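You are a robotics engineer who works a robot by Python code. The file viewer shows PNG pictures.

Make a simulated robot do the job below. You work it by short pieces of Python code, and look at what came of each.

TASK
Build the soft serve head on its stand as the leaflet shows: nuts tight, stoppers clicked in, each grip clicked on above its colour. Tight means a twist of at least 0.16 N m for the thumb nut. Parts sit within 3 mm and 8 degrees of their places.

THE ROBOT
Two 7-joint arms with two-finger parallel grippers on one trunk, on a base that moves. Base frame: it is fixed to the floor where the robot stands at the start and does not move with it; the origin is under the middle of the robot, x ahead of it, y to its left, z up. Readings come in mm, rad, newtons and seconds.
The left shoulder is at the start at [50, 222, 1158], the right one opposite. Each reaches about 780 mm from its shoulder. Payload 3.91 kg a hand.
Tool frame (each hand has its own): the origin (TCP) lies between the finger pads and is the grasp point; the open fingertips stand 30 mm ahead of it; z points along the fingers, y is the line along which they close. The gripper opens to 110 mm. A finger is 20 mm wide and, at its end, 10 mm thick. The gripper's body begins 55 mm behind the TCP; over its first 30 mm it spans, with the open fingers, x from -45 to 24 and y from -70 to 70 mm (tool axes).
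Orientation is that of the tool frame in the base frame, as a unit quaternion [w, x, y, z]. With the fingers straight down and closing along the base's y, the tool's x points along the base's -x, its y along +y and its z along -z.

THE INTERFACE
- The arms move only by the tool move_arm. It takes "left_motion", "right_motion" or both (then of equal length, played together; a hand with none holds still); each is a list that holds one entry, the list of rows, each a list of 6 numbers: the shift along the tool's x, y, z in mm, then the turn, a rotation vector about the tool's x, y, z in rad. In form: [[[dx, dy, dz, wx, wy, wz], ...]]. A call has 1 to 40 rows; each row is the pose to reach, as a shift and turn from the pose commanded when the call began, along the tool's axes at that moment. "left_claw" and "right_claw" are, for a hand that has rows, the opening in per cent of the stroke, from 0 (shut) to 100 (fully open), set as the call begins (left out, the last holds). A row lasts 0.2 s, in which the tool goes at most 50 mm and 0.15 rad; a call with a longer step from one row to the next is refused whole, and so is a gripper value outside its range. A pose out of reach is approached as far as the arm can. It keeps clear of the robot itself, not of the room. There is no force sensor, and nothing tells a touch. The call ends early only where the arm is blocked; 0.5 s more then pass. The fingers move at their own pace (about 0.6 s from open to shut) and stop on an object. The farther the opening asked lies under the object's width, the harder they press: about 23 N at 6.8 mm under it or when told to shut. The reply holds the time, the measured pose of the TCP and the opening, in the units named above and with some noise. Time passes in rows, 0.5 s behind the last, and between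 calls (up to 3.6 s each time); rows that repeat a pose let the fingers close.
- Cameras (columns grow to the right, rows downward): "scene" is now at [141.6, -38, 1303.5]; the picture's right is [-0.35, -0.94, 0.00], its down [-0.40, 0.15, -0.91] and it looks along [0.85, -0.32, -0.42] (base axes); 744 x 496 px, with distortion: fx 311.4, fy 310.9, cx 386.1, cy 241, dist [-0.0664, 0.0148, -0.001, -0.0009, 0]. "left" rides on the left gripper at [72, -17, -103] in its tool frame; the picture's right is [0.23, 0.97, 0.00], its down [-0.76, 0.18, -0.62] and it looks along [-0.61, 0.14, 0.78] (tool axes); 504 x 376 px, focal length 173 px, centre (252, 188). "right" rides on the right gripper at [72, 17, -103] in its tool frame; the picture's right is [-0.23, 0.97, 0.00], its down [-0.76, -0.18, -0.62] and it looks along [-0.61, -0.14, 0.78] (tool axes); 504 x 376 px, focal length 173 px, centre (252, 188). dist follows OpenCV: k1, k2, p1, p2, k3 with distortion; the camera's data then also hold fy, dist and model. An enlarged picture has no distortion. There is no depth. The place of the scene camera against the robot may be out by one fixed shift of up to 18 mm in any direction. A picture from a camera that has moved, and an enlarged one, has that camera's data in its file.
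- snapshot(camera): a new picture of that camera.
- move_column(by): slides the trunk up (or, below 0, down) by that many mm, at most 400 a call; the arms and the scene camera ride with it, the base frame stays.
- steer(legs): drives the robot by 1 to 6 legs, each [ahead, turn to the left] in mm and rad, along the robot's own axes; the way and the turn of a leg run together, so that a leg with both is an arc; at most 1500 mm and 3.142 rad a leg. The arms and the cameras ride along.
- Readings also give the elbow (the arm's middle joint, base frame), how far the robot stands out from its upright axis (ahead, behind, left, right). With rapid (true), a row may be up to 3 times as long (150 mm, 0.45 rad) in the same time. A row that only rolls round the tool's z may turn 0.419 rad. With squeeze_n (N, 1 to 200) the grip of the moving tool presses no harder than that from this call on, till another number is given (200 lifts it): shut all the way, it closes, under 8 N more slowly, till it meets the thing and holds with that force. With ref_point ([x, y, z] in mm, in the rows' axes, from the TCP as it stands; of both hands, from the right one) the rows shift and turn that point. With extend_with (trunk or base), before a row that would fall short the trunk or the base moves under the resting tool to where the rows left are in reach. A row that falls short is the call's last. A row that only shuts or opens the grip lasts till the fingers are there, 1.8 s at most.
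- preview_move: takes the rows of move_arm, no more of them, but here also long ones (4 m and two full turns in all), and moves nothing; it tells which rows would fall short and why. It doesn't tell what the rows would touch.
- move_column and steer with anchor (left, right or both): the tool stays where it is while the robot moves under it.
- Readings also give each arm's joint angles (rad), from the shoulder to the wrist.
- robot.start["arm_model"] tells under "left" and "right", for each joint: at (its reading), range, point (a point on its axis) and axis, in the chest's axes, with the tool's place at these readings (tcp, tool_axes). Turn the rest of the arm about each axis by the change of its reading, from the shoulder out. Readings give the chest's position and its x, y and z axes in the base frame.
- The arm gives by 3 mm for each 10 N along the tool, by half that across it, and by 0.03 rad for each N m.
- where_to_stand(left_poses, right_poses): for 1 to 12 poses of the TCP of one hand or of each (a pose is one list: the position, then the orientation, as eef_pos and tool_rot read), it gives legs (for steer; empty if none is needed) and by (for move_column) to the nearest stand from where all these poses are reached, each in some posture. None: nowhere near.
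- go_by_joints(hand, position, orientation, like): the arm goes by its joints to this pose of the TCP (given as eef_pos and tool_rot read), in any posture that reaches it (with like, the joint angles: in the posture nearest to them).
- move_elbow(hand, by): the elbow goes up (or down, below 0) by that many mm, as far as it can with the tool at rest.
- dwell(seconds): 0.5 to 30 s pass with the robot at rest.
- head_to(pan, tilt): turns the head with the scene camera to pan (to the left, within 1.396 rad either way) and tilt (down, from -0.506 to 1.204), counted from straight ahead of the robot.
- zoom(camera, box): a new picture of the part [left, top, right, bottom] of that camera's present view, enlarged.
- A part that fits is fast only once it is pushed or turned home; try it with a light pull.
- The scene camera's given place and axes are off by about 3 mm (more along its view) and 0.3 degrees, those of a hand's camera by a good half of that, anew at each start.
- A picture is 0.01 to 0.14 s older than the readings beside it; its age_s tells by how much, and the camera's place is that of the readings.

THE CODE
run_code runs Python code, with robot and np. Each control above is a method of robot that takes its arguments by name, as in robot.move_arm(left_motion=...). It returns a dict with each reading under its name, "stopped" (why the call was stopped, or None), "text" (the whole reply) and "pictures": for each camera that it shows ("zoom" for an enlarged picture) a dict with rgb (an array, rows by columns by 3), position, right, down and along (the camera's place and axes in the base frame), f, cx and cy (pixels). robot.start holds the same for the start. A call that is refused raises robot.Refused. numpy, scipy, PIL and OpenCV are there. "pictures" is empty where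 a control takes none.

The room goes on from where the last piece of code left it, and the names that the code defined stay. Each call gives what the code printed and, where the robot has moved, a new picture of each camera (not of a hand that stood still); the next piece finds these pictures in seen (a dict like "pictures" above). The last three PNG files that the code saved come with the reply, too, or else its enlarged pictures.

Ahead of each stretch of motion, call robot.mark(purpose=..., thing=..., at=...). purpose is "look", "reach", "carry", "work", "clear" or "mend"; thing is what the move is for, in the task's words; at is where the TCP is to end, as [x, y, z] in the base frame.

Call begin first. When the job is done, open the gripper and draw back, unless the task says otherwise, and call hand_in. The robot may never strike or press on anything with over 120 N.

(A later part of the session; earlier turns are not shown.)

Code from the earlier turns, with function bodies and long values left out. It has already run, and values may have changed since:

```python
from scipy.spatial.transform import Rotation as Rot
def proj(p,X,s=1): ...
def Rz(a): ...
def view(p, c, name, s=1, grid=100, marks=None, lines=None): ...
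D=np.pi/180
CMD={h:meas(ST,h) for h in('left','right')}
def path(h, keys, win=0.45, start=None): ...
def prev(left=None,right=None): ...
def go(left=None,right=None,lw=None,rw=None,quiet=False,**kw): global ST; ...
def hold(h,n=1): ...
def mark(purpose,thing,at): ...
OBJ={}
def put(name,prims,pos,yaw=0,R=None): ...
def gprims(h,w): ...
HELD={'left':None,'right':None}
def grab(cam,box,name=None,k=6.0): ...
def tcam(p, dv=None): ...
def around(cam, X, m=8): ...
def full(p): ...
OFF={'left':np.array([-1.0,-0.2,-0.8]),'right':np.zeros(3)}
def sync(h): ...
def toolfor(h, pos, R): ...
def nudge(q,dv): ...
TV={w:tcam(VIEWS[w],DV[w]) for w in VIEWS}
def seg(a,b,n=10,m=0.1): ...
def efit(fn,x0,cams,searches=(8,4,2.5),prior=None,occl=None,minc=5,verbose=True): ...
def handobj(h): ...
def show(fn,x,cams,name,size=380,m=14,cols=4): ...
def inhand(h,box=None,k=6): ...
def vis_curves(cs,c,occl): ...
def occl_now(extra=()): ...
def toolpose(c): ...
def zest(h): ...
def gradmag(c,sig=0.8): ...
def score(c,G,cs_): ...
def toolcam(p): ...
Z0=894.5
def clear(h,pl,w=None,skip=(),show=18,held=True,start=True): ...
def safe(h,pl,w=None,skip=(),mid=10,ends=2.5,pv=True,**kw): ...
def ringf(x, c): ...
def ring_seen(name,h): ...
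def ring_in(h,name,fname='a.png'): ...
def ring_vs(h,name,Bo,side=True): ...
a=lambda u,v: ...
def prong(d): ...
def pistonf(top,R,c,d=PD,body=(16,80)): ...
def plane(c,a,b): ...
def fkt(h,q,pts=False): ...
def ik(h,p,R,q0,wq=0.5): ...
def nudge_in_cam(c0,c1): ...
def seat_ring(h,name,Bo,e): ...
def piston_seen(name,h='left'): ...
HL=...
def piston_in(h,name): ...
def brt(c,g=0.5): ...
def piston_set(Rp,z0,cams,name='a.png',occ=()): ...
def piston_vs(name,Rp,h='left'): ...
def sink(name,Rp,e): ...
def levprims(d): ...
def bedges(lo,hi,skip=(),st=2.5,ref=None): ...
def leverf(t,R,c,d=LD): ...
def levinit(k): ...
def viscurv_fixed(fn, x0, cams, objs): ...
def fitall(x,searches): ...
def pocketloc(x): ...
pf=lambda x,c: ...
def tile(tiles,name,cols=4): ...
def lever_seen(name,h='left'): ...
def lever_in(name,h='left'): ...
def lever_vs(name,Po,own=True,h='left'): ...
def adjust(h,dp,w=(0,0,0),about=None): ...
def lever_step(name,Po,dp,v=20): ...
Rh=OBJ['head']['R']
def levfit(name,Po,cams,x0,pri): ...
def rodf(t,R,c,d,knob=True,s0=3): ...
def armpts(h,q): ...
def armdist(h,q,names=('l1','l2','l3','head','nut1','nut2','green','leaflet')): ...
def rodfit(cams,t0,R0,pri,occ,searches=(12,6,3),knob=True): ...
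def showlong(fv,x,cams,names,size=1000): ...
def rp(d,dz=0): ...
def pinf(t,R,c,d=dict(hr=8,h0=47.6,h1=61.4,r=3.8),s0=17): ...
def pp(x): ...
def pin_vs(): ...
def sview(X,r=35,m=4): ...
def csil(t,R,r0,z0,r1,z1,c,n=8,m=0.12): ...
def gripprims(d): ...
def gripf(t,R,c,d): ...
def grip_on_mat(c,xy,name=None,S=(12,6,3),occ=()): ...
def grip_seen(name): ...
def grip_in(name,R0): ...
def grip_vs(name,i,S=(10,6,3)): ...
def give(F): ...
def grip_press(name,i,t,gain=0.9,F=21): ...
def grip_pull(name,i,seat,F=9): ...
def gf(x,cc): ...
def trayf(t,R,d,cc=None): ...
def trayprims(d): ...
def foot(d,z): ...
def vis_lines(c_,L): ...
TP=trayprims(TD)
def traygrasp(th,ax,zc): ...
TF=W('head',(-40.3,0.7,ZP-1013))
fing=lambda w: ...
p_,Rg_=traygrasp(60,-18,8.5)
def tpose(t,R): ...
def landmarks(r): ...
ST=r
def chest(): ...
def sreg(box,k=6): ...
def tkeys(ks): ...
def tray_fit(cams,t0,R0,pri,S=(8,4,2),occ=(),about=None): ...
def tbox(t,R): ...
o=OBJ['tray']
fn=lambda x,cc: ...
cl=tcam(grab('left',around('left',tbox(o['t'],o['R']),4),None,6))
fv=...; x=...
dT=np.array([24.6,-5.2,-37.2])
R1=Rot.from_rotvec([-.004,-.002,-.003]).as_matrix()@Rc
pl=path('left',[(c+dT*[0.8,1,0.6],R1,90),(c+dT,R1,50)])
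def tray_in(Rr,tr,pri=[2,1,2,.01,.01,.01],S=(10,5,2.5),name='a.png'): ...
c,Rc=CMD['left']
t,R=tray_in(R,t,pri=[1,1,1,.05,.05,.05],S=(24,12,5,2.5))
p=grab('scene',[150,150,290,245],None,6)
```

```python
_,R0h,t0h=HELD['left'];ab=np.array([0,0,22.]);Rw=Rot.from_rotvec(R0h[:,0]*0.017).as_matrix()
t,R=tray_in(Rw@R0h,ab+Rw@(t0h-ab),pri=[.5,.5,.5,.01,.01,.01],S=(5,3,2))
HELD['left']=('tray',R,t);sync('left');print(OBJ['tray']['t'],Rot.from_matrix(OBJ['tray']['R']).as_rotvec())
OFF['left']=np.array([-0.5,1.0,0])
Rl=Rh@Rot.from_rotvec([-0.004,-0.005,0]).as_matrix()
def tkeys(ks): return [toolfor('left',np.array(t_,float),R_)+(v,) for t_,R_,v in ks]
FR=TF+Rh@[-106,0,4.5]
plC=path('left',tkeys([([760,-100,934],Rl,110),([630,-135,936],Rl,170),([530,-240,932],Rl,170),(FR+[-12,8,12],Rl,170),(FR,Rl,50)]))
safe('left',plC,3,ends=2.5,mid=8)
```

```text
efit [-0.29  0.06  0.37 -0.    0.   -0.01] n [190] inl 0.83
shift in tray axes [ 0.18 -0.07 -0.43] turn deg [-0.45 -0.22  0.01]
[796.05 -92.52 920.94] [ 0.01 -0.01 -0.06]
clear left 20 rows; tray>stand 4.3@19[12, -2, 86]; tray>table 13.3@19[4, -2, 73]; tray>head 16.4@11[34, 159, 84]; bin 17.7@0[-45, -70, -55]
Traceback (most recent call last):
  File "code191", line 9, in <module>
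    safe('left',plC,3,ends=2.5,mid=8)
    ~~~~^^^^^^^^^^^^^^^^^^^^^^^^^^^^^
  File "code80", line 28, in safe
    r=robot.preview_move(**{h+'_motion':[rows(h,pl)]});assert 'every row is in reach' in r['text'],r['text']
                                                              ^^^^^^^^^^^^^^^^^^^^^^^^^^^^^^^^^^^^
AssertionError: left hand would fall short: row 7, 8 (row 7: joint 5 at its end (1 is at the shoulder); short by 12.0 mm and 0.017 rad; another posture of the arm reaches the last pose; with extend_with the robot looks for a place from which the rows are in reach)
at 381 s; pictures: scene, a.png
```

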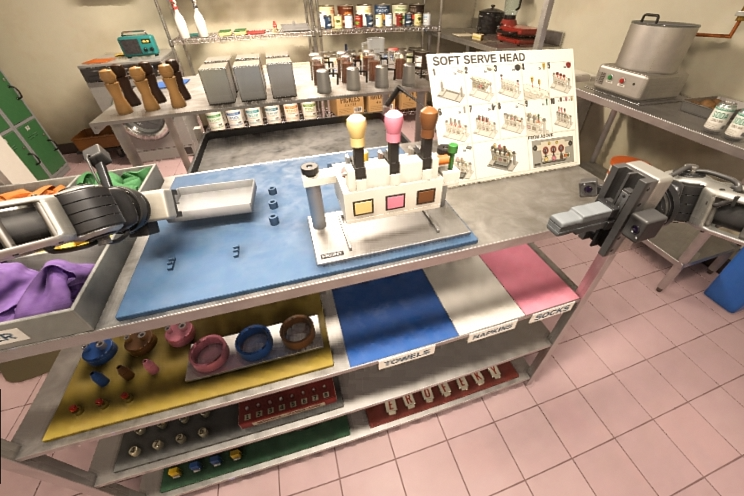

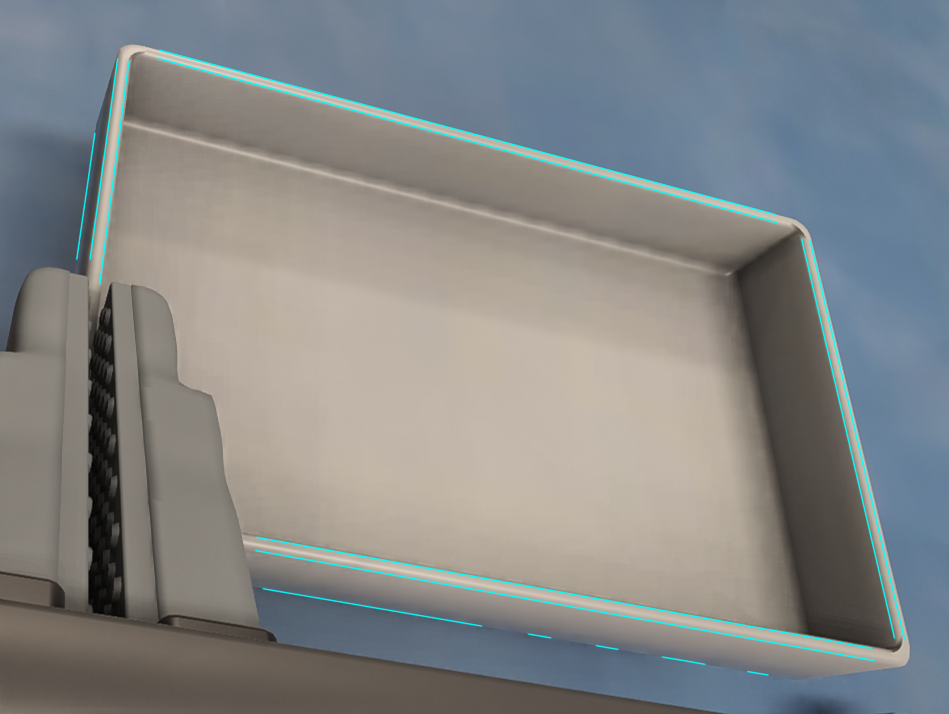

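```python
for zz in(970,995):
    plC=path('left',tkeys([([755,-102,950],Rl,110),([630,-135,zz],Rl,170),([528,-240,zz],Rl,170),(FR+[-14,10,18],Rl,170),(FR,Rl,50)]))
    clear('left',plC,3,show=30);r=prev(left=plC+path('left',tkeys([(TF+[0,0,2.5],Rl,60)]),start=plC[-1]))
    q=np.array(ST['left_joint angles']);qs=[]
    for p,R in plC[1::2]: q,e=ik('left',p,R,q,0.1);qs.append(q)
    print(np.round(np.array(qs)[:,[2,4,5]].T,2))
```

```text
clear left 21 rows; tray>stand 4.3@20[12, -2, 86]; tray>table 13.3@20[4, -2, 73]; bin 18.3@0[-45, -70, -55]; tray>head 18.3@12[15, 158, 95]; tray>hst2 22.7@0[-8, 158, 56]; tray>hst1 22.9@0[15, 158, 95]; tray>hgreen 26.2@0[-35, 159, 9]
preview 33 rows: every row is in reach
[[-1.83 -1.81 -1.81 -1.81 -1.8  -1.79 -1.77 -1.76 -1.77 -1.78]
 [-2.68 -2.71 -2.77 -2.81 -2.83 -2.83 -2.81 -2.81 -2.82 -2.84]
 [ 0.65  0.83  1.01  1.21  1.47  1.73  1.86  1.9   1.88  1.83]]
clear left 21 rows; tray>stand 4.3@20[12, -2, 86]; tray>table 13.3@20[4, -2, 73]; bin 18.4@0[-45, -70, -55]; tray>head 18.8@11[15, 158, 95]; tray>hst2 22.7@0[-8, 158, 56]; tray>hst1 23.0@0[15, 158, 95]; tray>hgreen 26.2@0[-35, 159, 9]
preview 33 rows: every row is in reach
[[-1.83 -1.81 -1.8  -1.79 -1.78 -1.76 -1.77 -1.78 -1.79 -1.81]
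 [-2.68 -2.71 -2.72 -2.72 -2.74 -2.73 -2.75 -2.77 -2.79 -2.81]
 [ 0.65  0.84  1.03  1.23  1.48  1.74  1.87  1.9   1.87  1.82]]
at 381 s; pictures: scene
```

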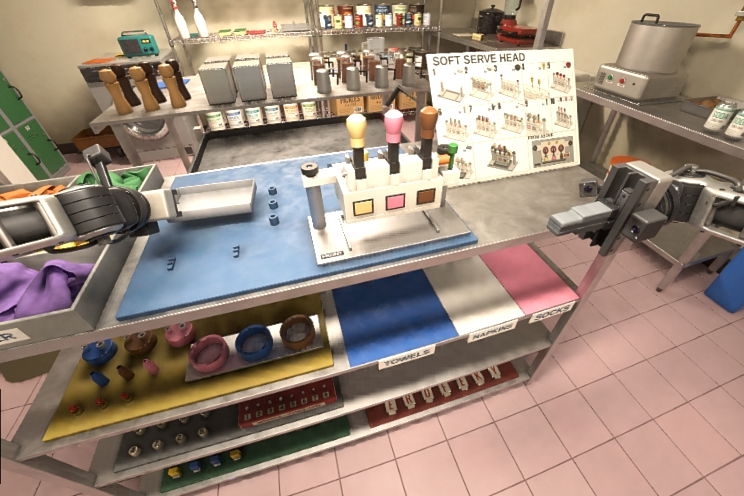

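```python
mark('carry','drip tray',toolfor('left',TF,Rh)[0])
go(plC)
OFF['left']=zest('left')-CMD['left'][0];sync('left')
def guidelines():
    o=OBJ['stand'];L=[]
    for s in(-1,1):
        b0,b1=s*81,s*86;a0=-89.6;h=7.8
        L+=[seg((a0,b0,h),(12,b0,h),30,.03),seg((a0,b1,h),(12,b1,h),30,.03),seg((a0,b0,h),(a0,b1,h),4,.2),seg((a0,b0,0),(a0,b1,0),4,.2),seg((a0,b0,0),(12,b0,0),30,.03),seg((a0,b1,0),(12,b1,0),30,.03),seg((a0,b0,0),(a0,b0,h),4,.2),seg((a0,b1,0),(a0,b1,h),4,.2)]
    return [a@o['R'].T+o['t'] for a in L]
cl0=tcam(grab('left',[170,10,470,215],None,4))
view(cl0,full(cl0),'a.png',1,0,lines=vis_curves(guidelines()+[a@Rh.T+OBJ['head']['t'] for a in HL]+trayf(OBJ['tray']['t'],OBJ['tray']['R'],[49.8,80,21.4,2.25]),cl0,occl_now()))
cs=sreg([300,150,480,300]); view(cs,full(cs),'b.png',1,0,lines=vis_curves(guidelines()+trayf(OBJ['tray']['t'],OBJ['tray']['R'],[49.8,80,21.4,2.25]),cs,occl_now()))
```

```text
left tcp [ 497.62 -337.21  939.7 ] off [-0.03  0.56 -1.22] rot off mrad [4.92 7.07 4.55] w 2.3 q [1.663, 0.059, -2.066, 1.897, -2.527, 1.677, 2.241] elbow [ 428. -104. 1174.]
t 385.4 chest [8.1, -252.1, 1155.8] stopped None
off by reading [-0.03  0.56 -1.22] cam [-0.09  0.83 -0.58] fk [-1.04  1.66 -0.63]
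efit [ 0.23 -0.51  0.16  0.36  0.72 -0.47] n [214] inl 0.95
at 385 s; pictures: scene, left, a.png, b.png
```

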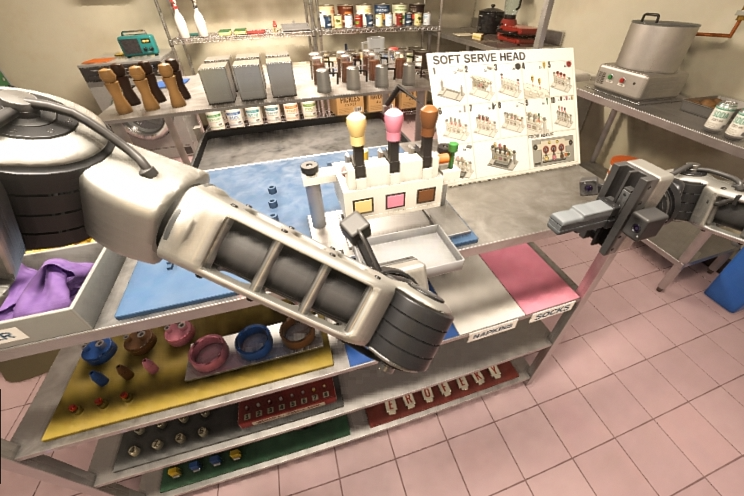

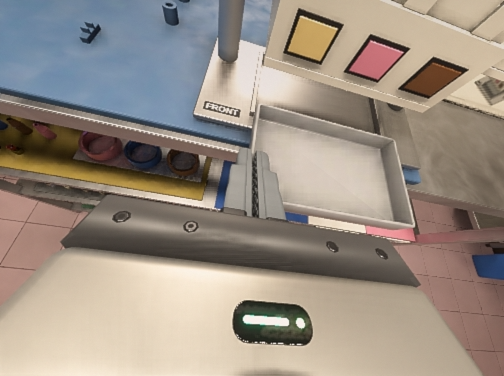

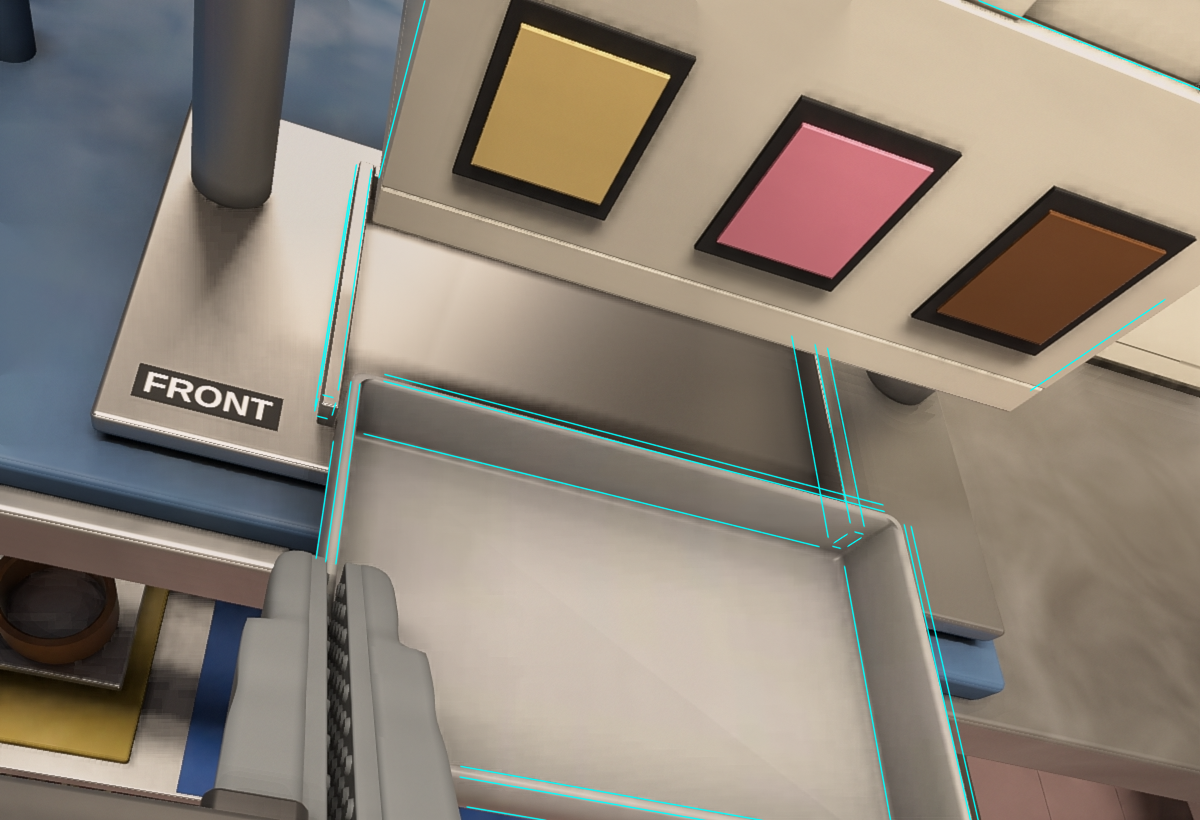

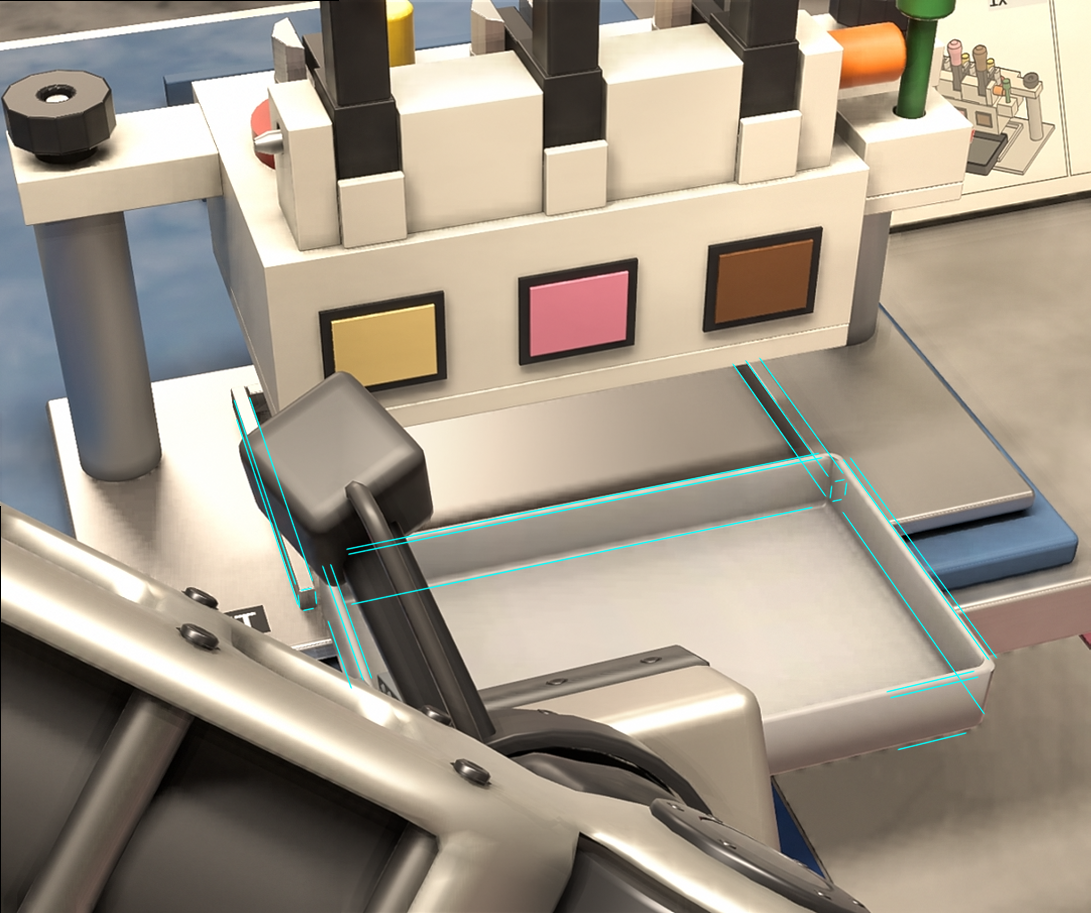

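```python
def standlines():
    o=OBJ['stand'];L=[seg((-104,143,-.4),(-104,-143,-.4),50,.02),seg((-104,143,-.4),(40,143,-.4),30,.03),seg((40,143,-.4),(40,60,-.4),12,.05),seg((-104,-143,-.4),(40,-143,-.4),30,.03)]
    L=[a@o['R'].T+o['t'] for a in L]
    Hh=[seg((-80,85,-57.7),(-80,-85,-57.7),40,.03),seg((-80,85,-57),(-80,85,0),16),seg((-80,-85,-57),(-80,-85,0),16)]
    return L+guidelines()+[a@Rh.T+OBJ['head']['t'] for a in Hh+HL]
def regstand(c,prior=(1.5,3),searches=(10,5,2.5)):
    oc=occl_now(['tray']);Lw=vis_curves(standlines(),c,oc);Lw=[a[0] if isinstance(a,tuple) else a for a in Lw];pc=c['position']
    fn=lambda x,cc:[(a-pc-x[:3])@Rot.from_rotvec(x[3:]/1e3).as_matrix()+pc for a in Lw]
    x=efit(fn,np.zeros(6),[c],searches,prior=[prior[0]]*3+[prior[1]]*3,minc=3);return nudge(c,np.r_[x[:3],x[3:]/1e3]),Lw
cl,Lw=regstand(cl0)
def tray_multi(cams,t0,R0,S=(6,3,2),n=2):
    best=None
    for dz in(-1.5,0,1.5):
        for rx in(0,0.012):
            (t,R),fv,x=tray_fit_q(cams,t0+[0,0,dz],Rot.from_rotvec([rx,0,0]).as_matrix()@R0,S)
            sc=sum(score(c_,G_[id(c_)],fv(x,c_)) for c_ in cams)
            if best is None or sc>best[0]: best=(sc,t,R,fv,x)
    return best[1:]
import io,contextlib
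def tray_fit_q(cams,t0,R0,S):
    with contextlib.redirect_stdout(io.StringIO()): return tray_fit(cams,t0,R0,[2,2,2,.012,.012,.012],S,occ=['head','stand'])
G_={id(c_):gradmag(c_,1.0) for c_ in(cl,cs)}
p,Rt_=toolpose(cl);print('hand by cam',p-CMD['left'][0],Rot.from_matrix(Rt_@CMD['left'][1].T).as_rotvec()*1e3)
t0=p+Rt_@HELD['left'][2];R0=Rt_@HELD['left'][1]
def trep(t,R):
    o=OBJ['stand'];print('turn mrad',Rot.from_matrix(o['R'].T@R).as_rotvec()*1e3)
    for nm,X in(('rear left',(50,80,0)),('rear right',(50,-80,0)),('front left',(-50,80,0)),('front right',(-50,-80,0))): print(' ',nm,o['R'].T@(t+R@X-o['t']))
trep(t0,R0)
t,R,fv,x=tray_multi([cl,cs],t0,R0);trep(t,R)
view(cl,full(cl),'a.png',1,0,lines=fv(x,cl)+[(a,(255,0,255)) for a in Lw]);view(cs,[560,380,1091,800],'b.png',2,0,lines=fv(x,cs));
```

```text
efit [ 1.58  1.13  0.38 -0.5  -3.57 -2.09] n [276] inl 0.68
hand by cam [ 1.61  1.69 -0.15] [ 7.1   5.32 -0.54]
turn mrad [ 4.63 -2.01  1.43]
  rear left [-93.44  80.68   3.72]
  rear right [-93.21 -79.32   2.98]
  front left [-193.44   80.54    3.52]
  front right [-193.21  -79.46    2.78]
turn mrad [12.25  4.9   1.73]
  rear left [-93.93  80.92   3.91]
  rear right [-93.65 -79.07   1.95]
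  front left [-193.92   80.74    4.4 ]
  front right [-193.65  -79.25    2.44]
at 385 s; pictures: a.png, b.png
```

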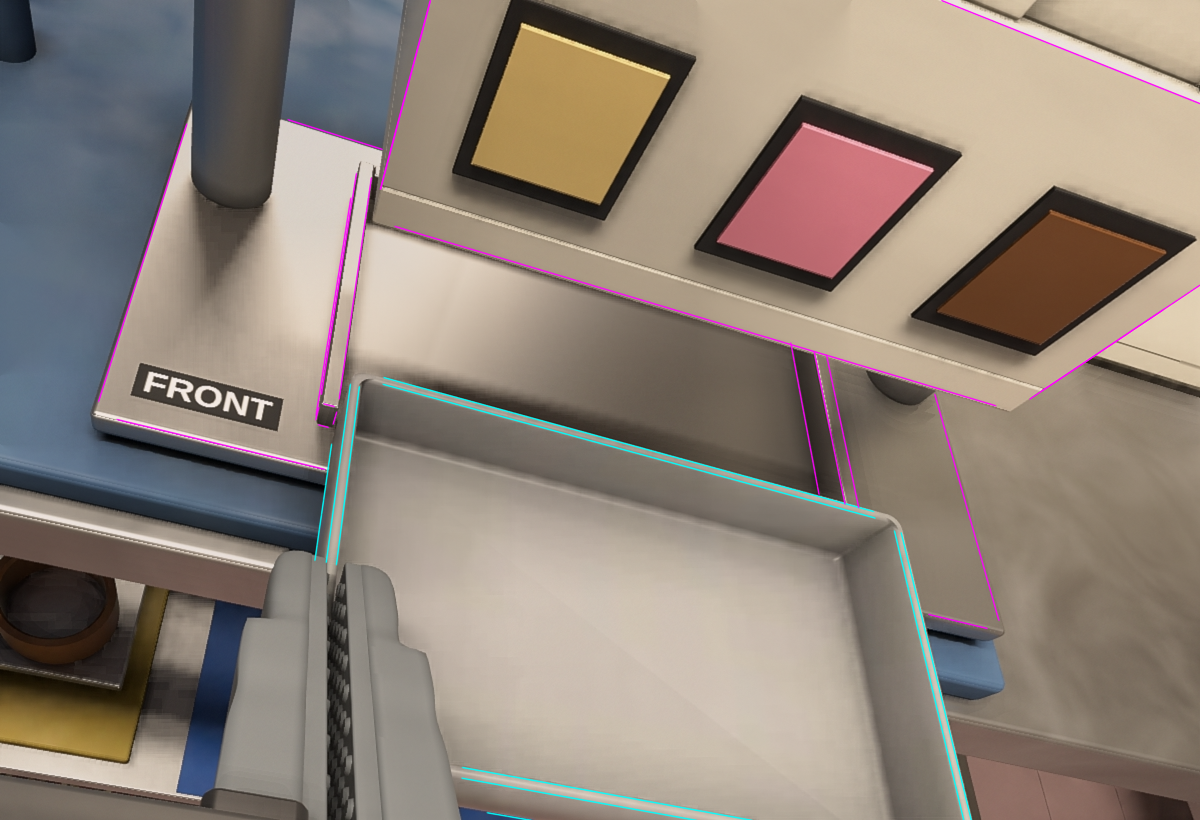

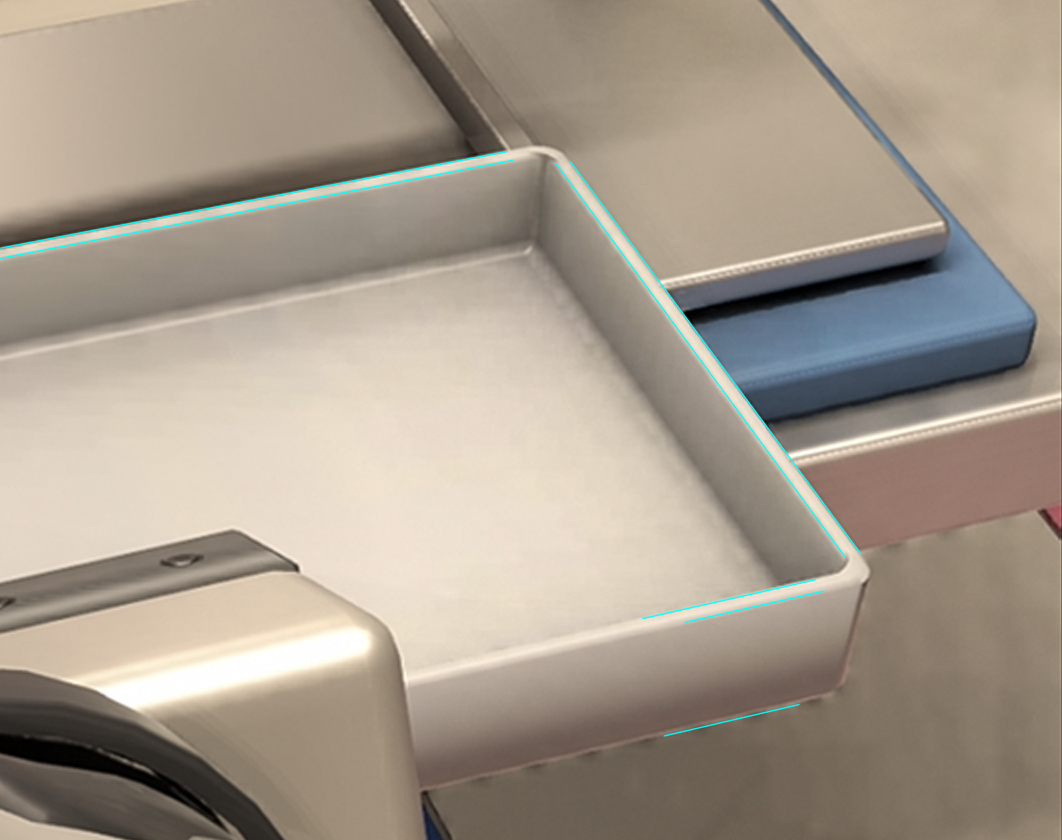

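```python
Rs=OBJ['stand']['R'];tc=t.copy()
p1,R1=adjust('left',Rs@np.array([1.0,-0.85,0]),(-0.003,-0.002,-0.0015),about=t+R@[50,80,0])
o0=OFF['left'].copy()
go(path('left',[(p1,R1,4),(p1+Rs[:,0]*12,R1,22)],win=0.3),quiet=True)
OFF['left']=zest('left')-CMD['left'][0];print(OFF['left']-o0)
def tray_vs(box=[170,10,470,215]):
    global G_
    sync('left');cl,Lw=regstand(tcam(grab('left',box,None,4)));cs=sreg([300,150,480,300])
    G_={id(c_):gradmag(c_,1.0) for c_ in(cl,cs)};p,Rt_=toolpose(cl);t0=p+Rt_@HELD['left'][2];R0=Rt_@HELD['left'][1]
    t,R,fv,x=tray_multi([cl,cs],t0,R0);trep(t,R)
    view(cl,full(cl),'a.png',1,0,lines=fv(x,cl)+[(a,(255,0,255)) for a in Lw]);view(cs,[560,330,1091,800],'b.png',1.8,0,lines=fv(x,cs));return t,R
t,R=tray_vs()
```

```text
off by reading [-0.7   1.49  1.15] cam [0.91 3.12 0.47] fk [-0.26  3.27  0.04]
[0.37 1.61 1.36]
efit [ 1.79 -0.83  0.25  0.93 -5.05 -2.07] n [288] inl 0.68
efit [ 0.22 -0.58  0.1   0.35  0.61 -0.41] n [208] inl 0.94
turn mrad [ 2.68  1.03 -0.84]
  rear left [-79.63  80.17   4.51]
  rear right [-79.77 -79.83   4.08]
  front left [-179.63   80.26    4.61]
  front right [-179.77  -79.74    4.18]
at 387 s; pictures: scene, left, a.png, b.png
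```

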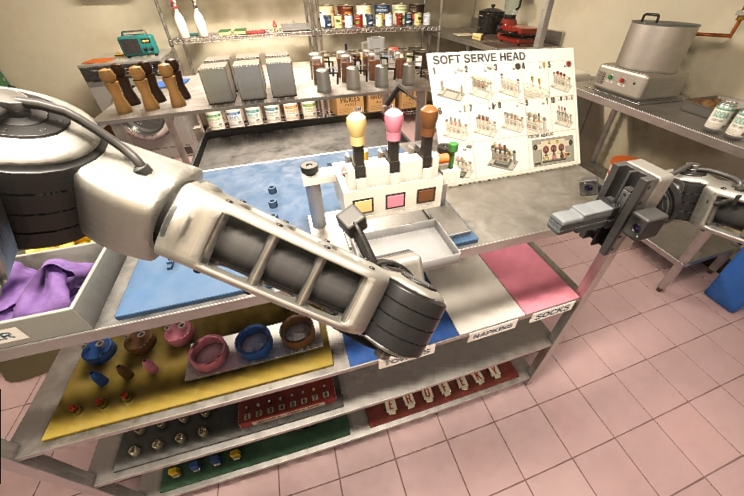

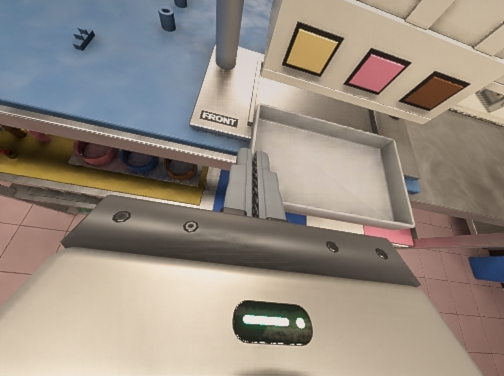

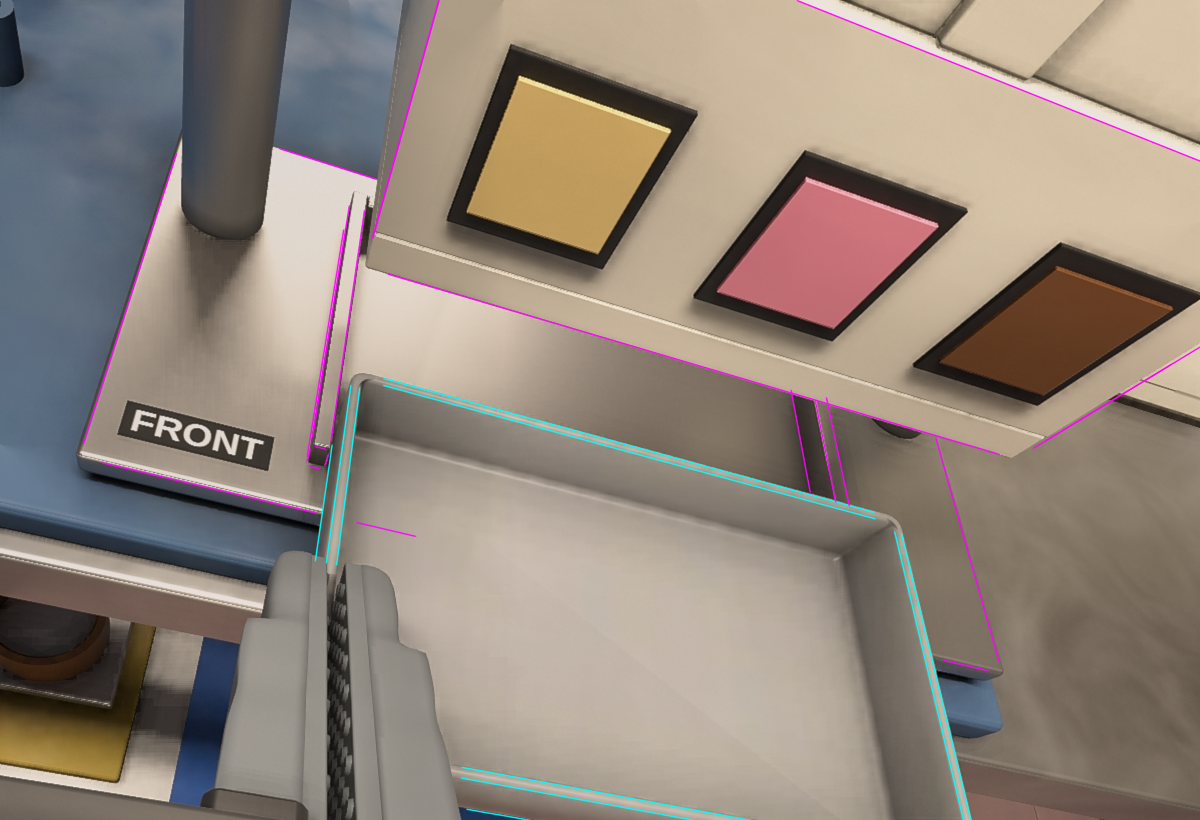

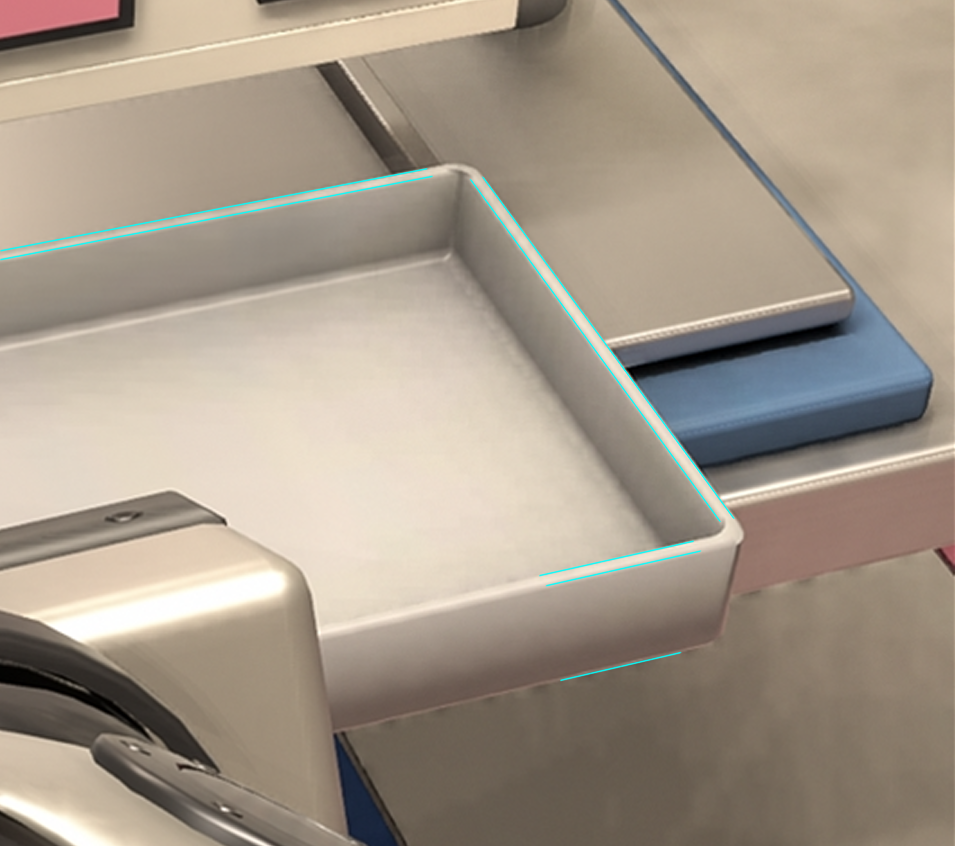

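```python
c_=TV['MR1'];o=OBJ['stand']
def gf(x,cc):
    L=[]
    for s in(-1,1): L+=[seg((x[0],s*81,7.8),(x[1],s*81,7.8),20),seg((x[0],s*86,7.8),(x[1],s*86,7.8),20),seg((x[0],s*81,7.8),(x[0],s*86,7.8),4,.25)]
    L+=[seg((x[1],-80,7.8),(x[1],80,7.8),30),seg((x[1],-80,0),(x[1],80,0),30),seg((x[1]+5,-80,7.8),(x[1]+5,80,7.8),30),seg((x[0]-14.4,-120,0),(x[0]-14.4,120,0),30)]
    return [(a+[0,x[2],0])@o['R'].T+o['t'] for a in L]
xx=efit(gf,[-89.6,12,0],[c_],(6,3,2),minc=3);print('guide front to stop',xx[1]-xx[0]);show(gf,xx,[c_],'c.png',900,10)
c,Rc=CMD['left'];e=Rs.T@(t+R@[50,0,0]-o['t']);print(e)
pl=path('left',[(c+Rs@[20,-0.1,-1.8],Rc,55),(c+Rs@[6-e[0],-0.15,-2.6],Rc,60)],win=0.35)
mark('carry','drip tray',pl[-1][0]+Rs[:,0]*6)
safe('left',pl,3,held=False,skip=('tray',),ends=1,mid=1)
go(pl,quiet=True);OFF['left']=zest('left')-CMD['left'][0]
t,R=tray_vs([170,40,470,240])
```

```text
efit [-89.91  10.65  -0.48] n [199] inl 0.80
guide front to stop 100.55941814000631
[-79.7    0.17   4.29]
clear left 10 rows; stand 4.5@9[-8, -6, 30]; head 7.8@9[10, 16, -1]
off by reading [-0.29  1.91 -0.25] cam [-0.8   1.68 -0.17] fk [ 0.2   1.85 -0.3 ]
efit [-1.57  0.34  0.61 -0.15  6.07  2.19] n [135] inl 0.79
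efit [ 0.26 -0.6   0.43  0.66  1.12 -0.41] n [202] inl 0.88
turn mrad [-0.48 24.28  2.23]
  rear left [-0.61 80.17 -1.47]
  rear right [ -0.25 -79.83  -1.4 ]
  front left [-100.58   79.94    0.96]
  front right [-100.22  -80.06    1.03]
at 389 s; pictures: scene, left, c.png, a.png, b.png
```

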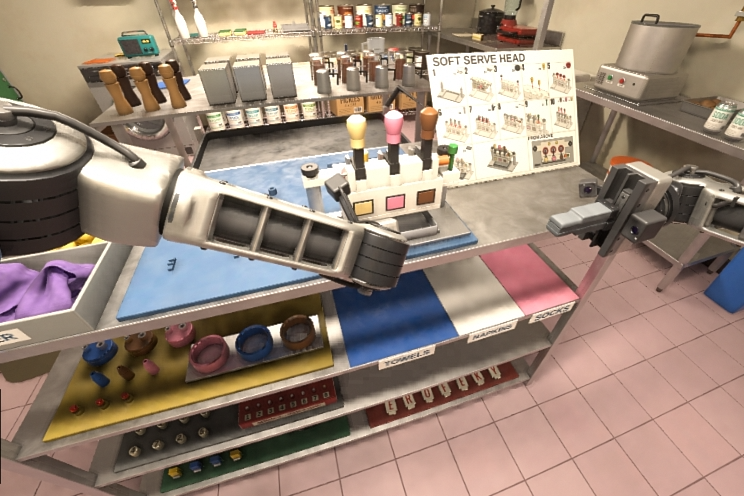

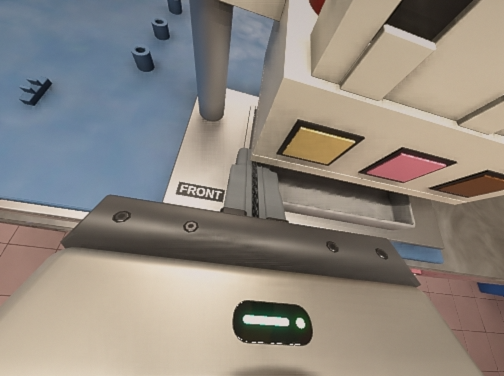

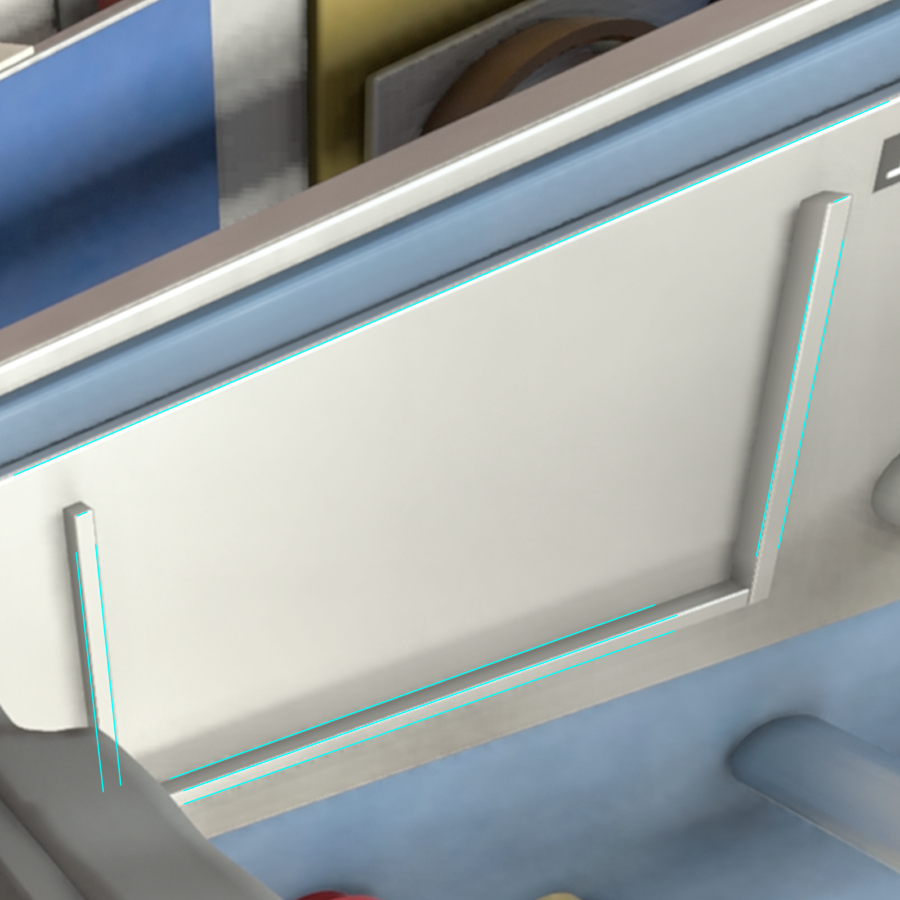

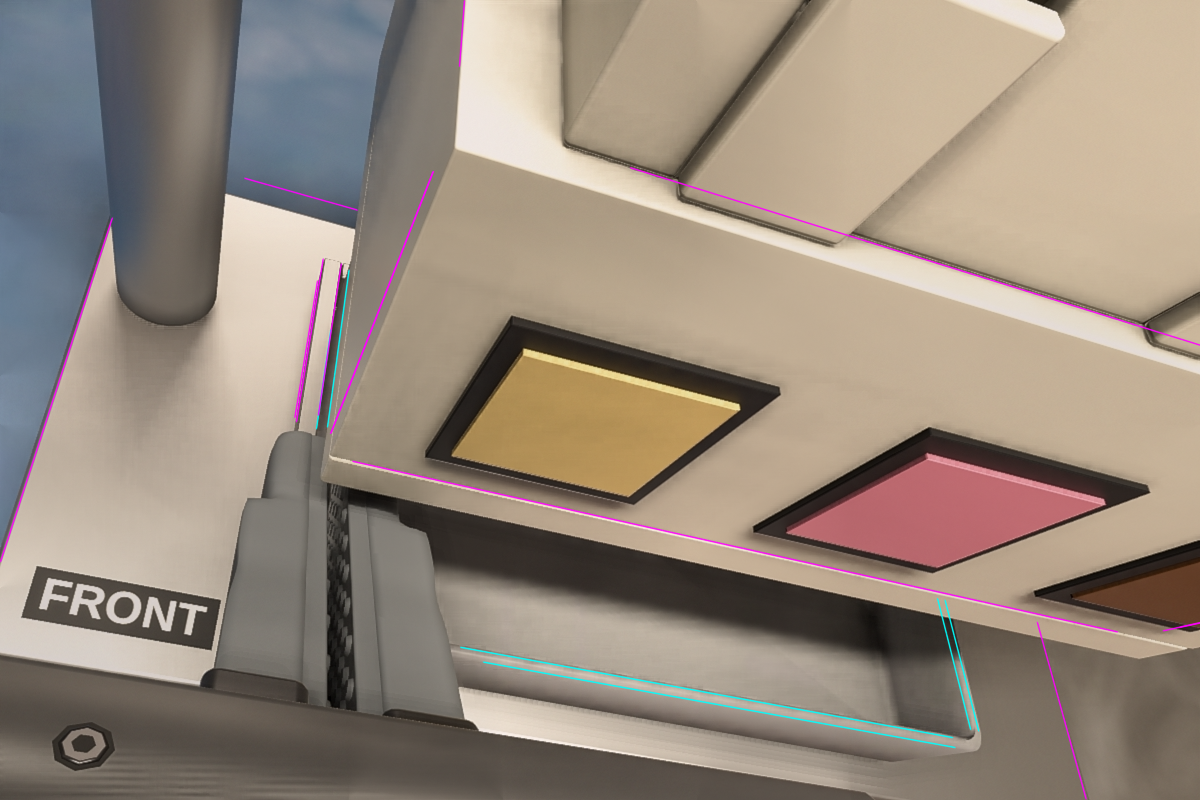

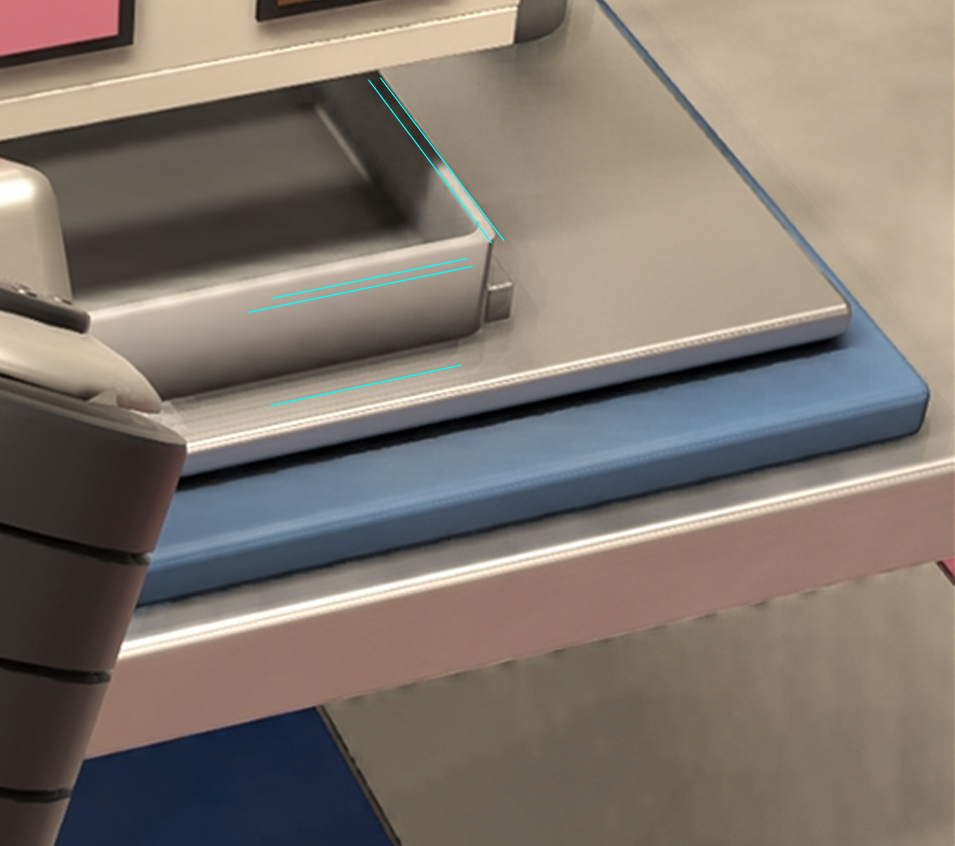

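```python
c,Rc=CMD['left'];o0=OFF['left'].copy()
mark('work','drip tray',c+Rs@[6.3,0,-1.3])
go(path('left',[(c+Rs@[6.3,0,-0.3],Rc,16),(c+Rs@[6.3,0,-1.4],Rc,8)],win=0.3),quiet=True);OFF['left']=zest('left')-CMD['left'][0];print(OFF['left']-o0)
def tray_scene():
    cs=sreg([300,150,480,300]);o=OBJ['stand']
    fn=lambda x,cc:trayf(o['t']+Rs@[x[0],x[1],x[3]],Rz(x[2])@Rs,[49.8,80,21.4,2.25]);x0=np.array([-39.5,0,0,0.])
    fv=viscurv_fixed(fn,x0,[cs],[dict(pr=TP,t=o['t']+Rs@[-39.5,0,0],R=Rs),'head','stand',handobj('left')])
    x=efit(fv,x0,[cs],(5,3,2),prior=[3,1,.005,.3],minc=3);print('tray centre in stand frame',x)
    return cs,fv,x
cs,fv,x=tray_scene();view(cs,[620,360,900,580],'b.png',3.6,0,lines=fv(x,cs)+[(a,(255,0,255)) for a in guidelines()[10:12]+guidelines()[2:4]])
p=grab('left',[225,50,300,125],None,6);view(p,full(p),'a.png',1.5,0);
```

```text
off by reading [-0.96  2.05  0.05] cam [-0.28  2.62  1.28] fk [-0.1   2.21  1.02]
[-0.15  0.48  1.02]
efit [ 0.26 -0.61  0.3   0.48  1.01 -0.35] n [203] inl 0.88
efit [-38.89  -0.26   0.    -0.06] n [39] inl 0.98
tray centre in stand frame [-38.89  -0.26   0.    -0.06]
at 391 s; pictures: scene, left, b.png, a.png
```

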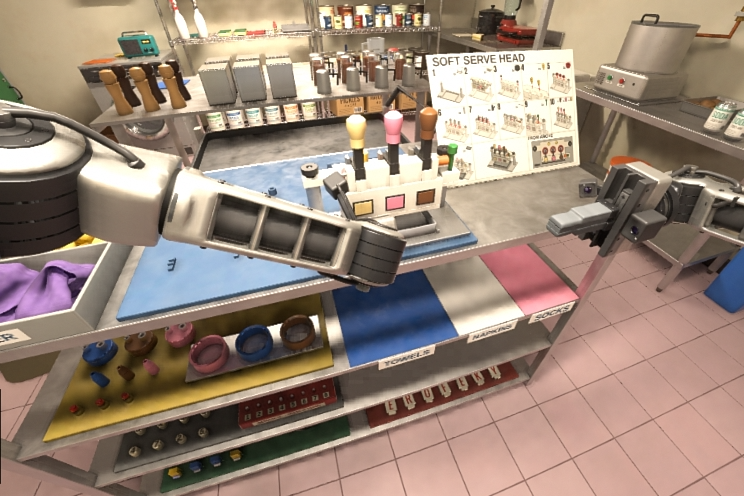

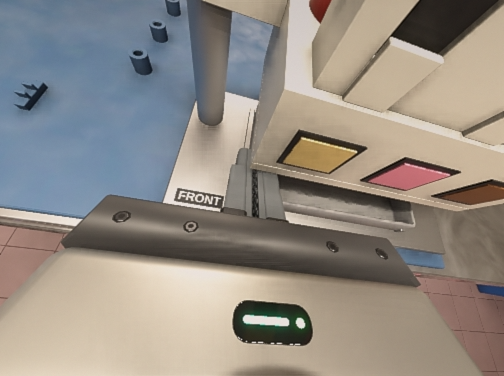

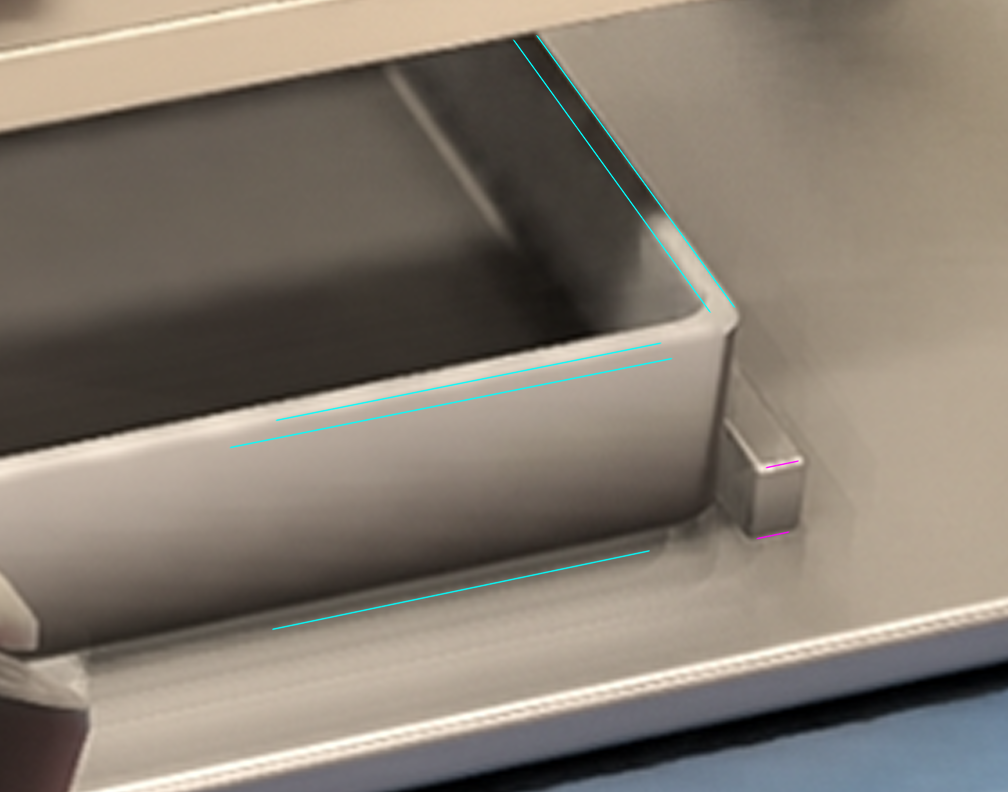

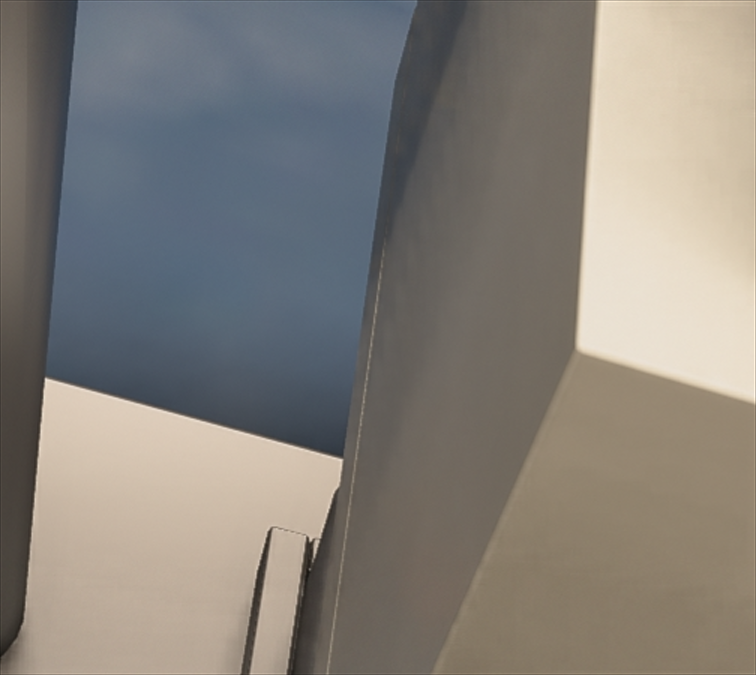

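```python
put('tray',TP,OBJ['stand']['t']+Rs@[-38.7,0,0],R=Rs);HELD['left']=None
c,Rc=CMD['left'];OFF['left']=np.zeros(3);z=Rc[:,2]
pl=hold('left',1)+path('left',[(c-z*45,Rc,70),(c-z*90+[0,10,8],Rc,150),(np.array([470,-170,1045]),Rc,200)])
clear('left',[(p+[-0.4,2,0.8],R) for p,R in pl],22,show=20);prev(left=pl)
mark('clear','drip tray',pl[-1][0])
go(pl,hold('right',len(pl)),lw=22,rw=60)
cs,fv,x=tray_scene();view(cs,full(cs),'b.png',1.2,0,lines=fv(x,cs)+[(a,(255,0,255)) for a in guidelines()[10:12]+guidelines()[2:4]]);
```

```text
clear left 13 rows; tray 3.5@1[-10, 11, 3]; head 5.0@4[10, 21, 24]; stand 5.2@0[-8, -11, 30]
preview 13 rows: left hand would fall short: row 13 (row 13: joint 4 at its end (1 is at the shoulder); short by 10.0 mm and 0.0 rad; the last pose is in reach with the trunk moved by 50.0 mm; with extend_with the robot looks for a place from which the rows are in reach)
left tcp [ 473.6  -177.09 1041.2 ] off [ 3.6  -7.09 -3.8 ] rot off mrad [6.87 3.47 0.54] w 22.2 q [1.997, 0.646, -2.087, 2.513, -2.494, 1.688, 2.15] elbow [ 397.   74. 1254.]
right tcp [ 402.69 -574.55 1047.7 ] off [-0.68 -1.86 -1.21] rot off mrad [-1.41 -0.11 -1.06] w 60.2 q [1.185, 1.141, -1.4, 1.41, -0.122, 1.52, -0.204] elbow [ 121. -760. 1110.]
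t 393.9 chest [8.2, -254.1, 1159.4] stopped None
efit [ 0.24 -0.65  0.2   0.37  0.85 -0.28] n [211] inl 0.93
efit [-36.41  -0.44   0.    -2.  ] n [159] inl 0.94
tray centre in stand frame [-36.41  -0.44   0.    -2.  ]
at 394 s; pictures: scene, right, left, b.png
```

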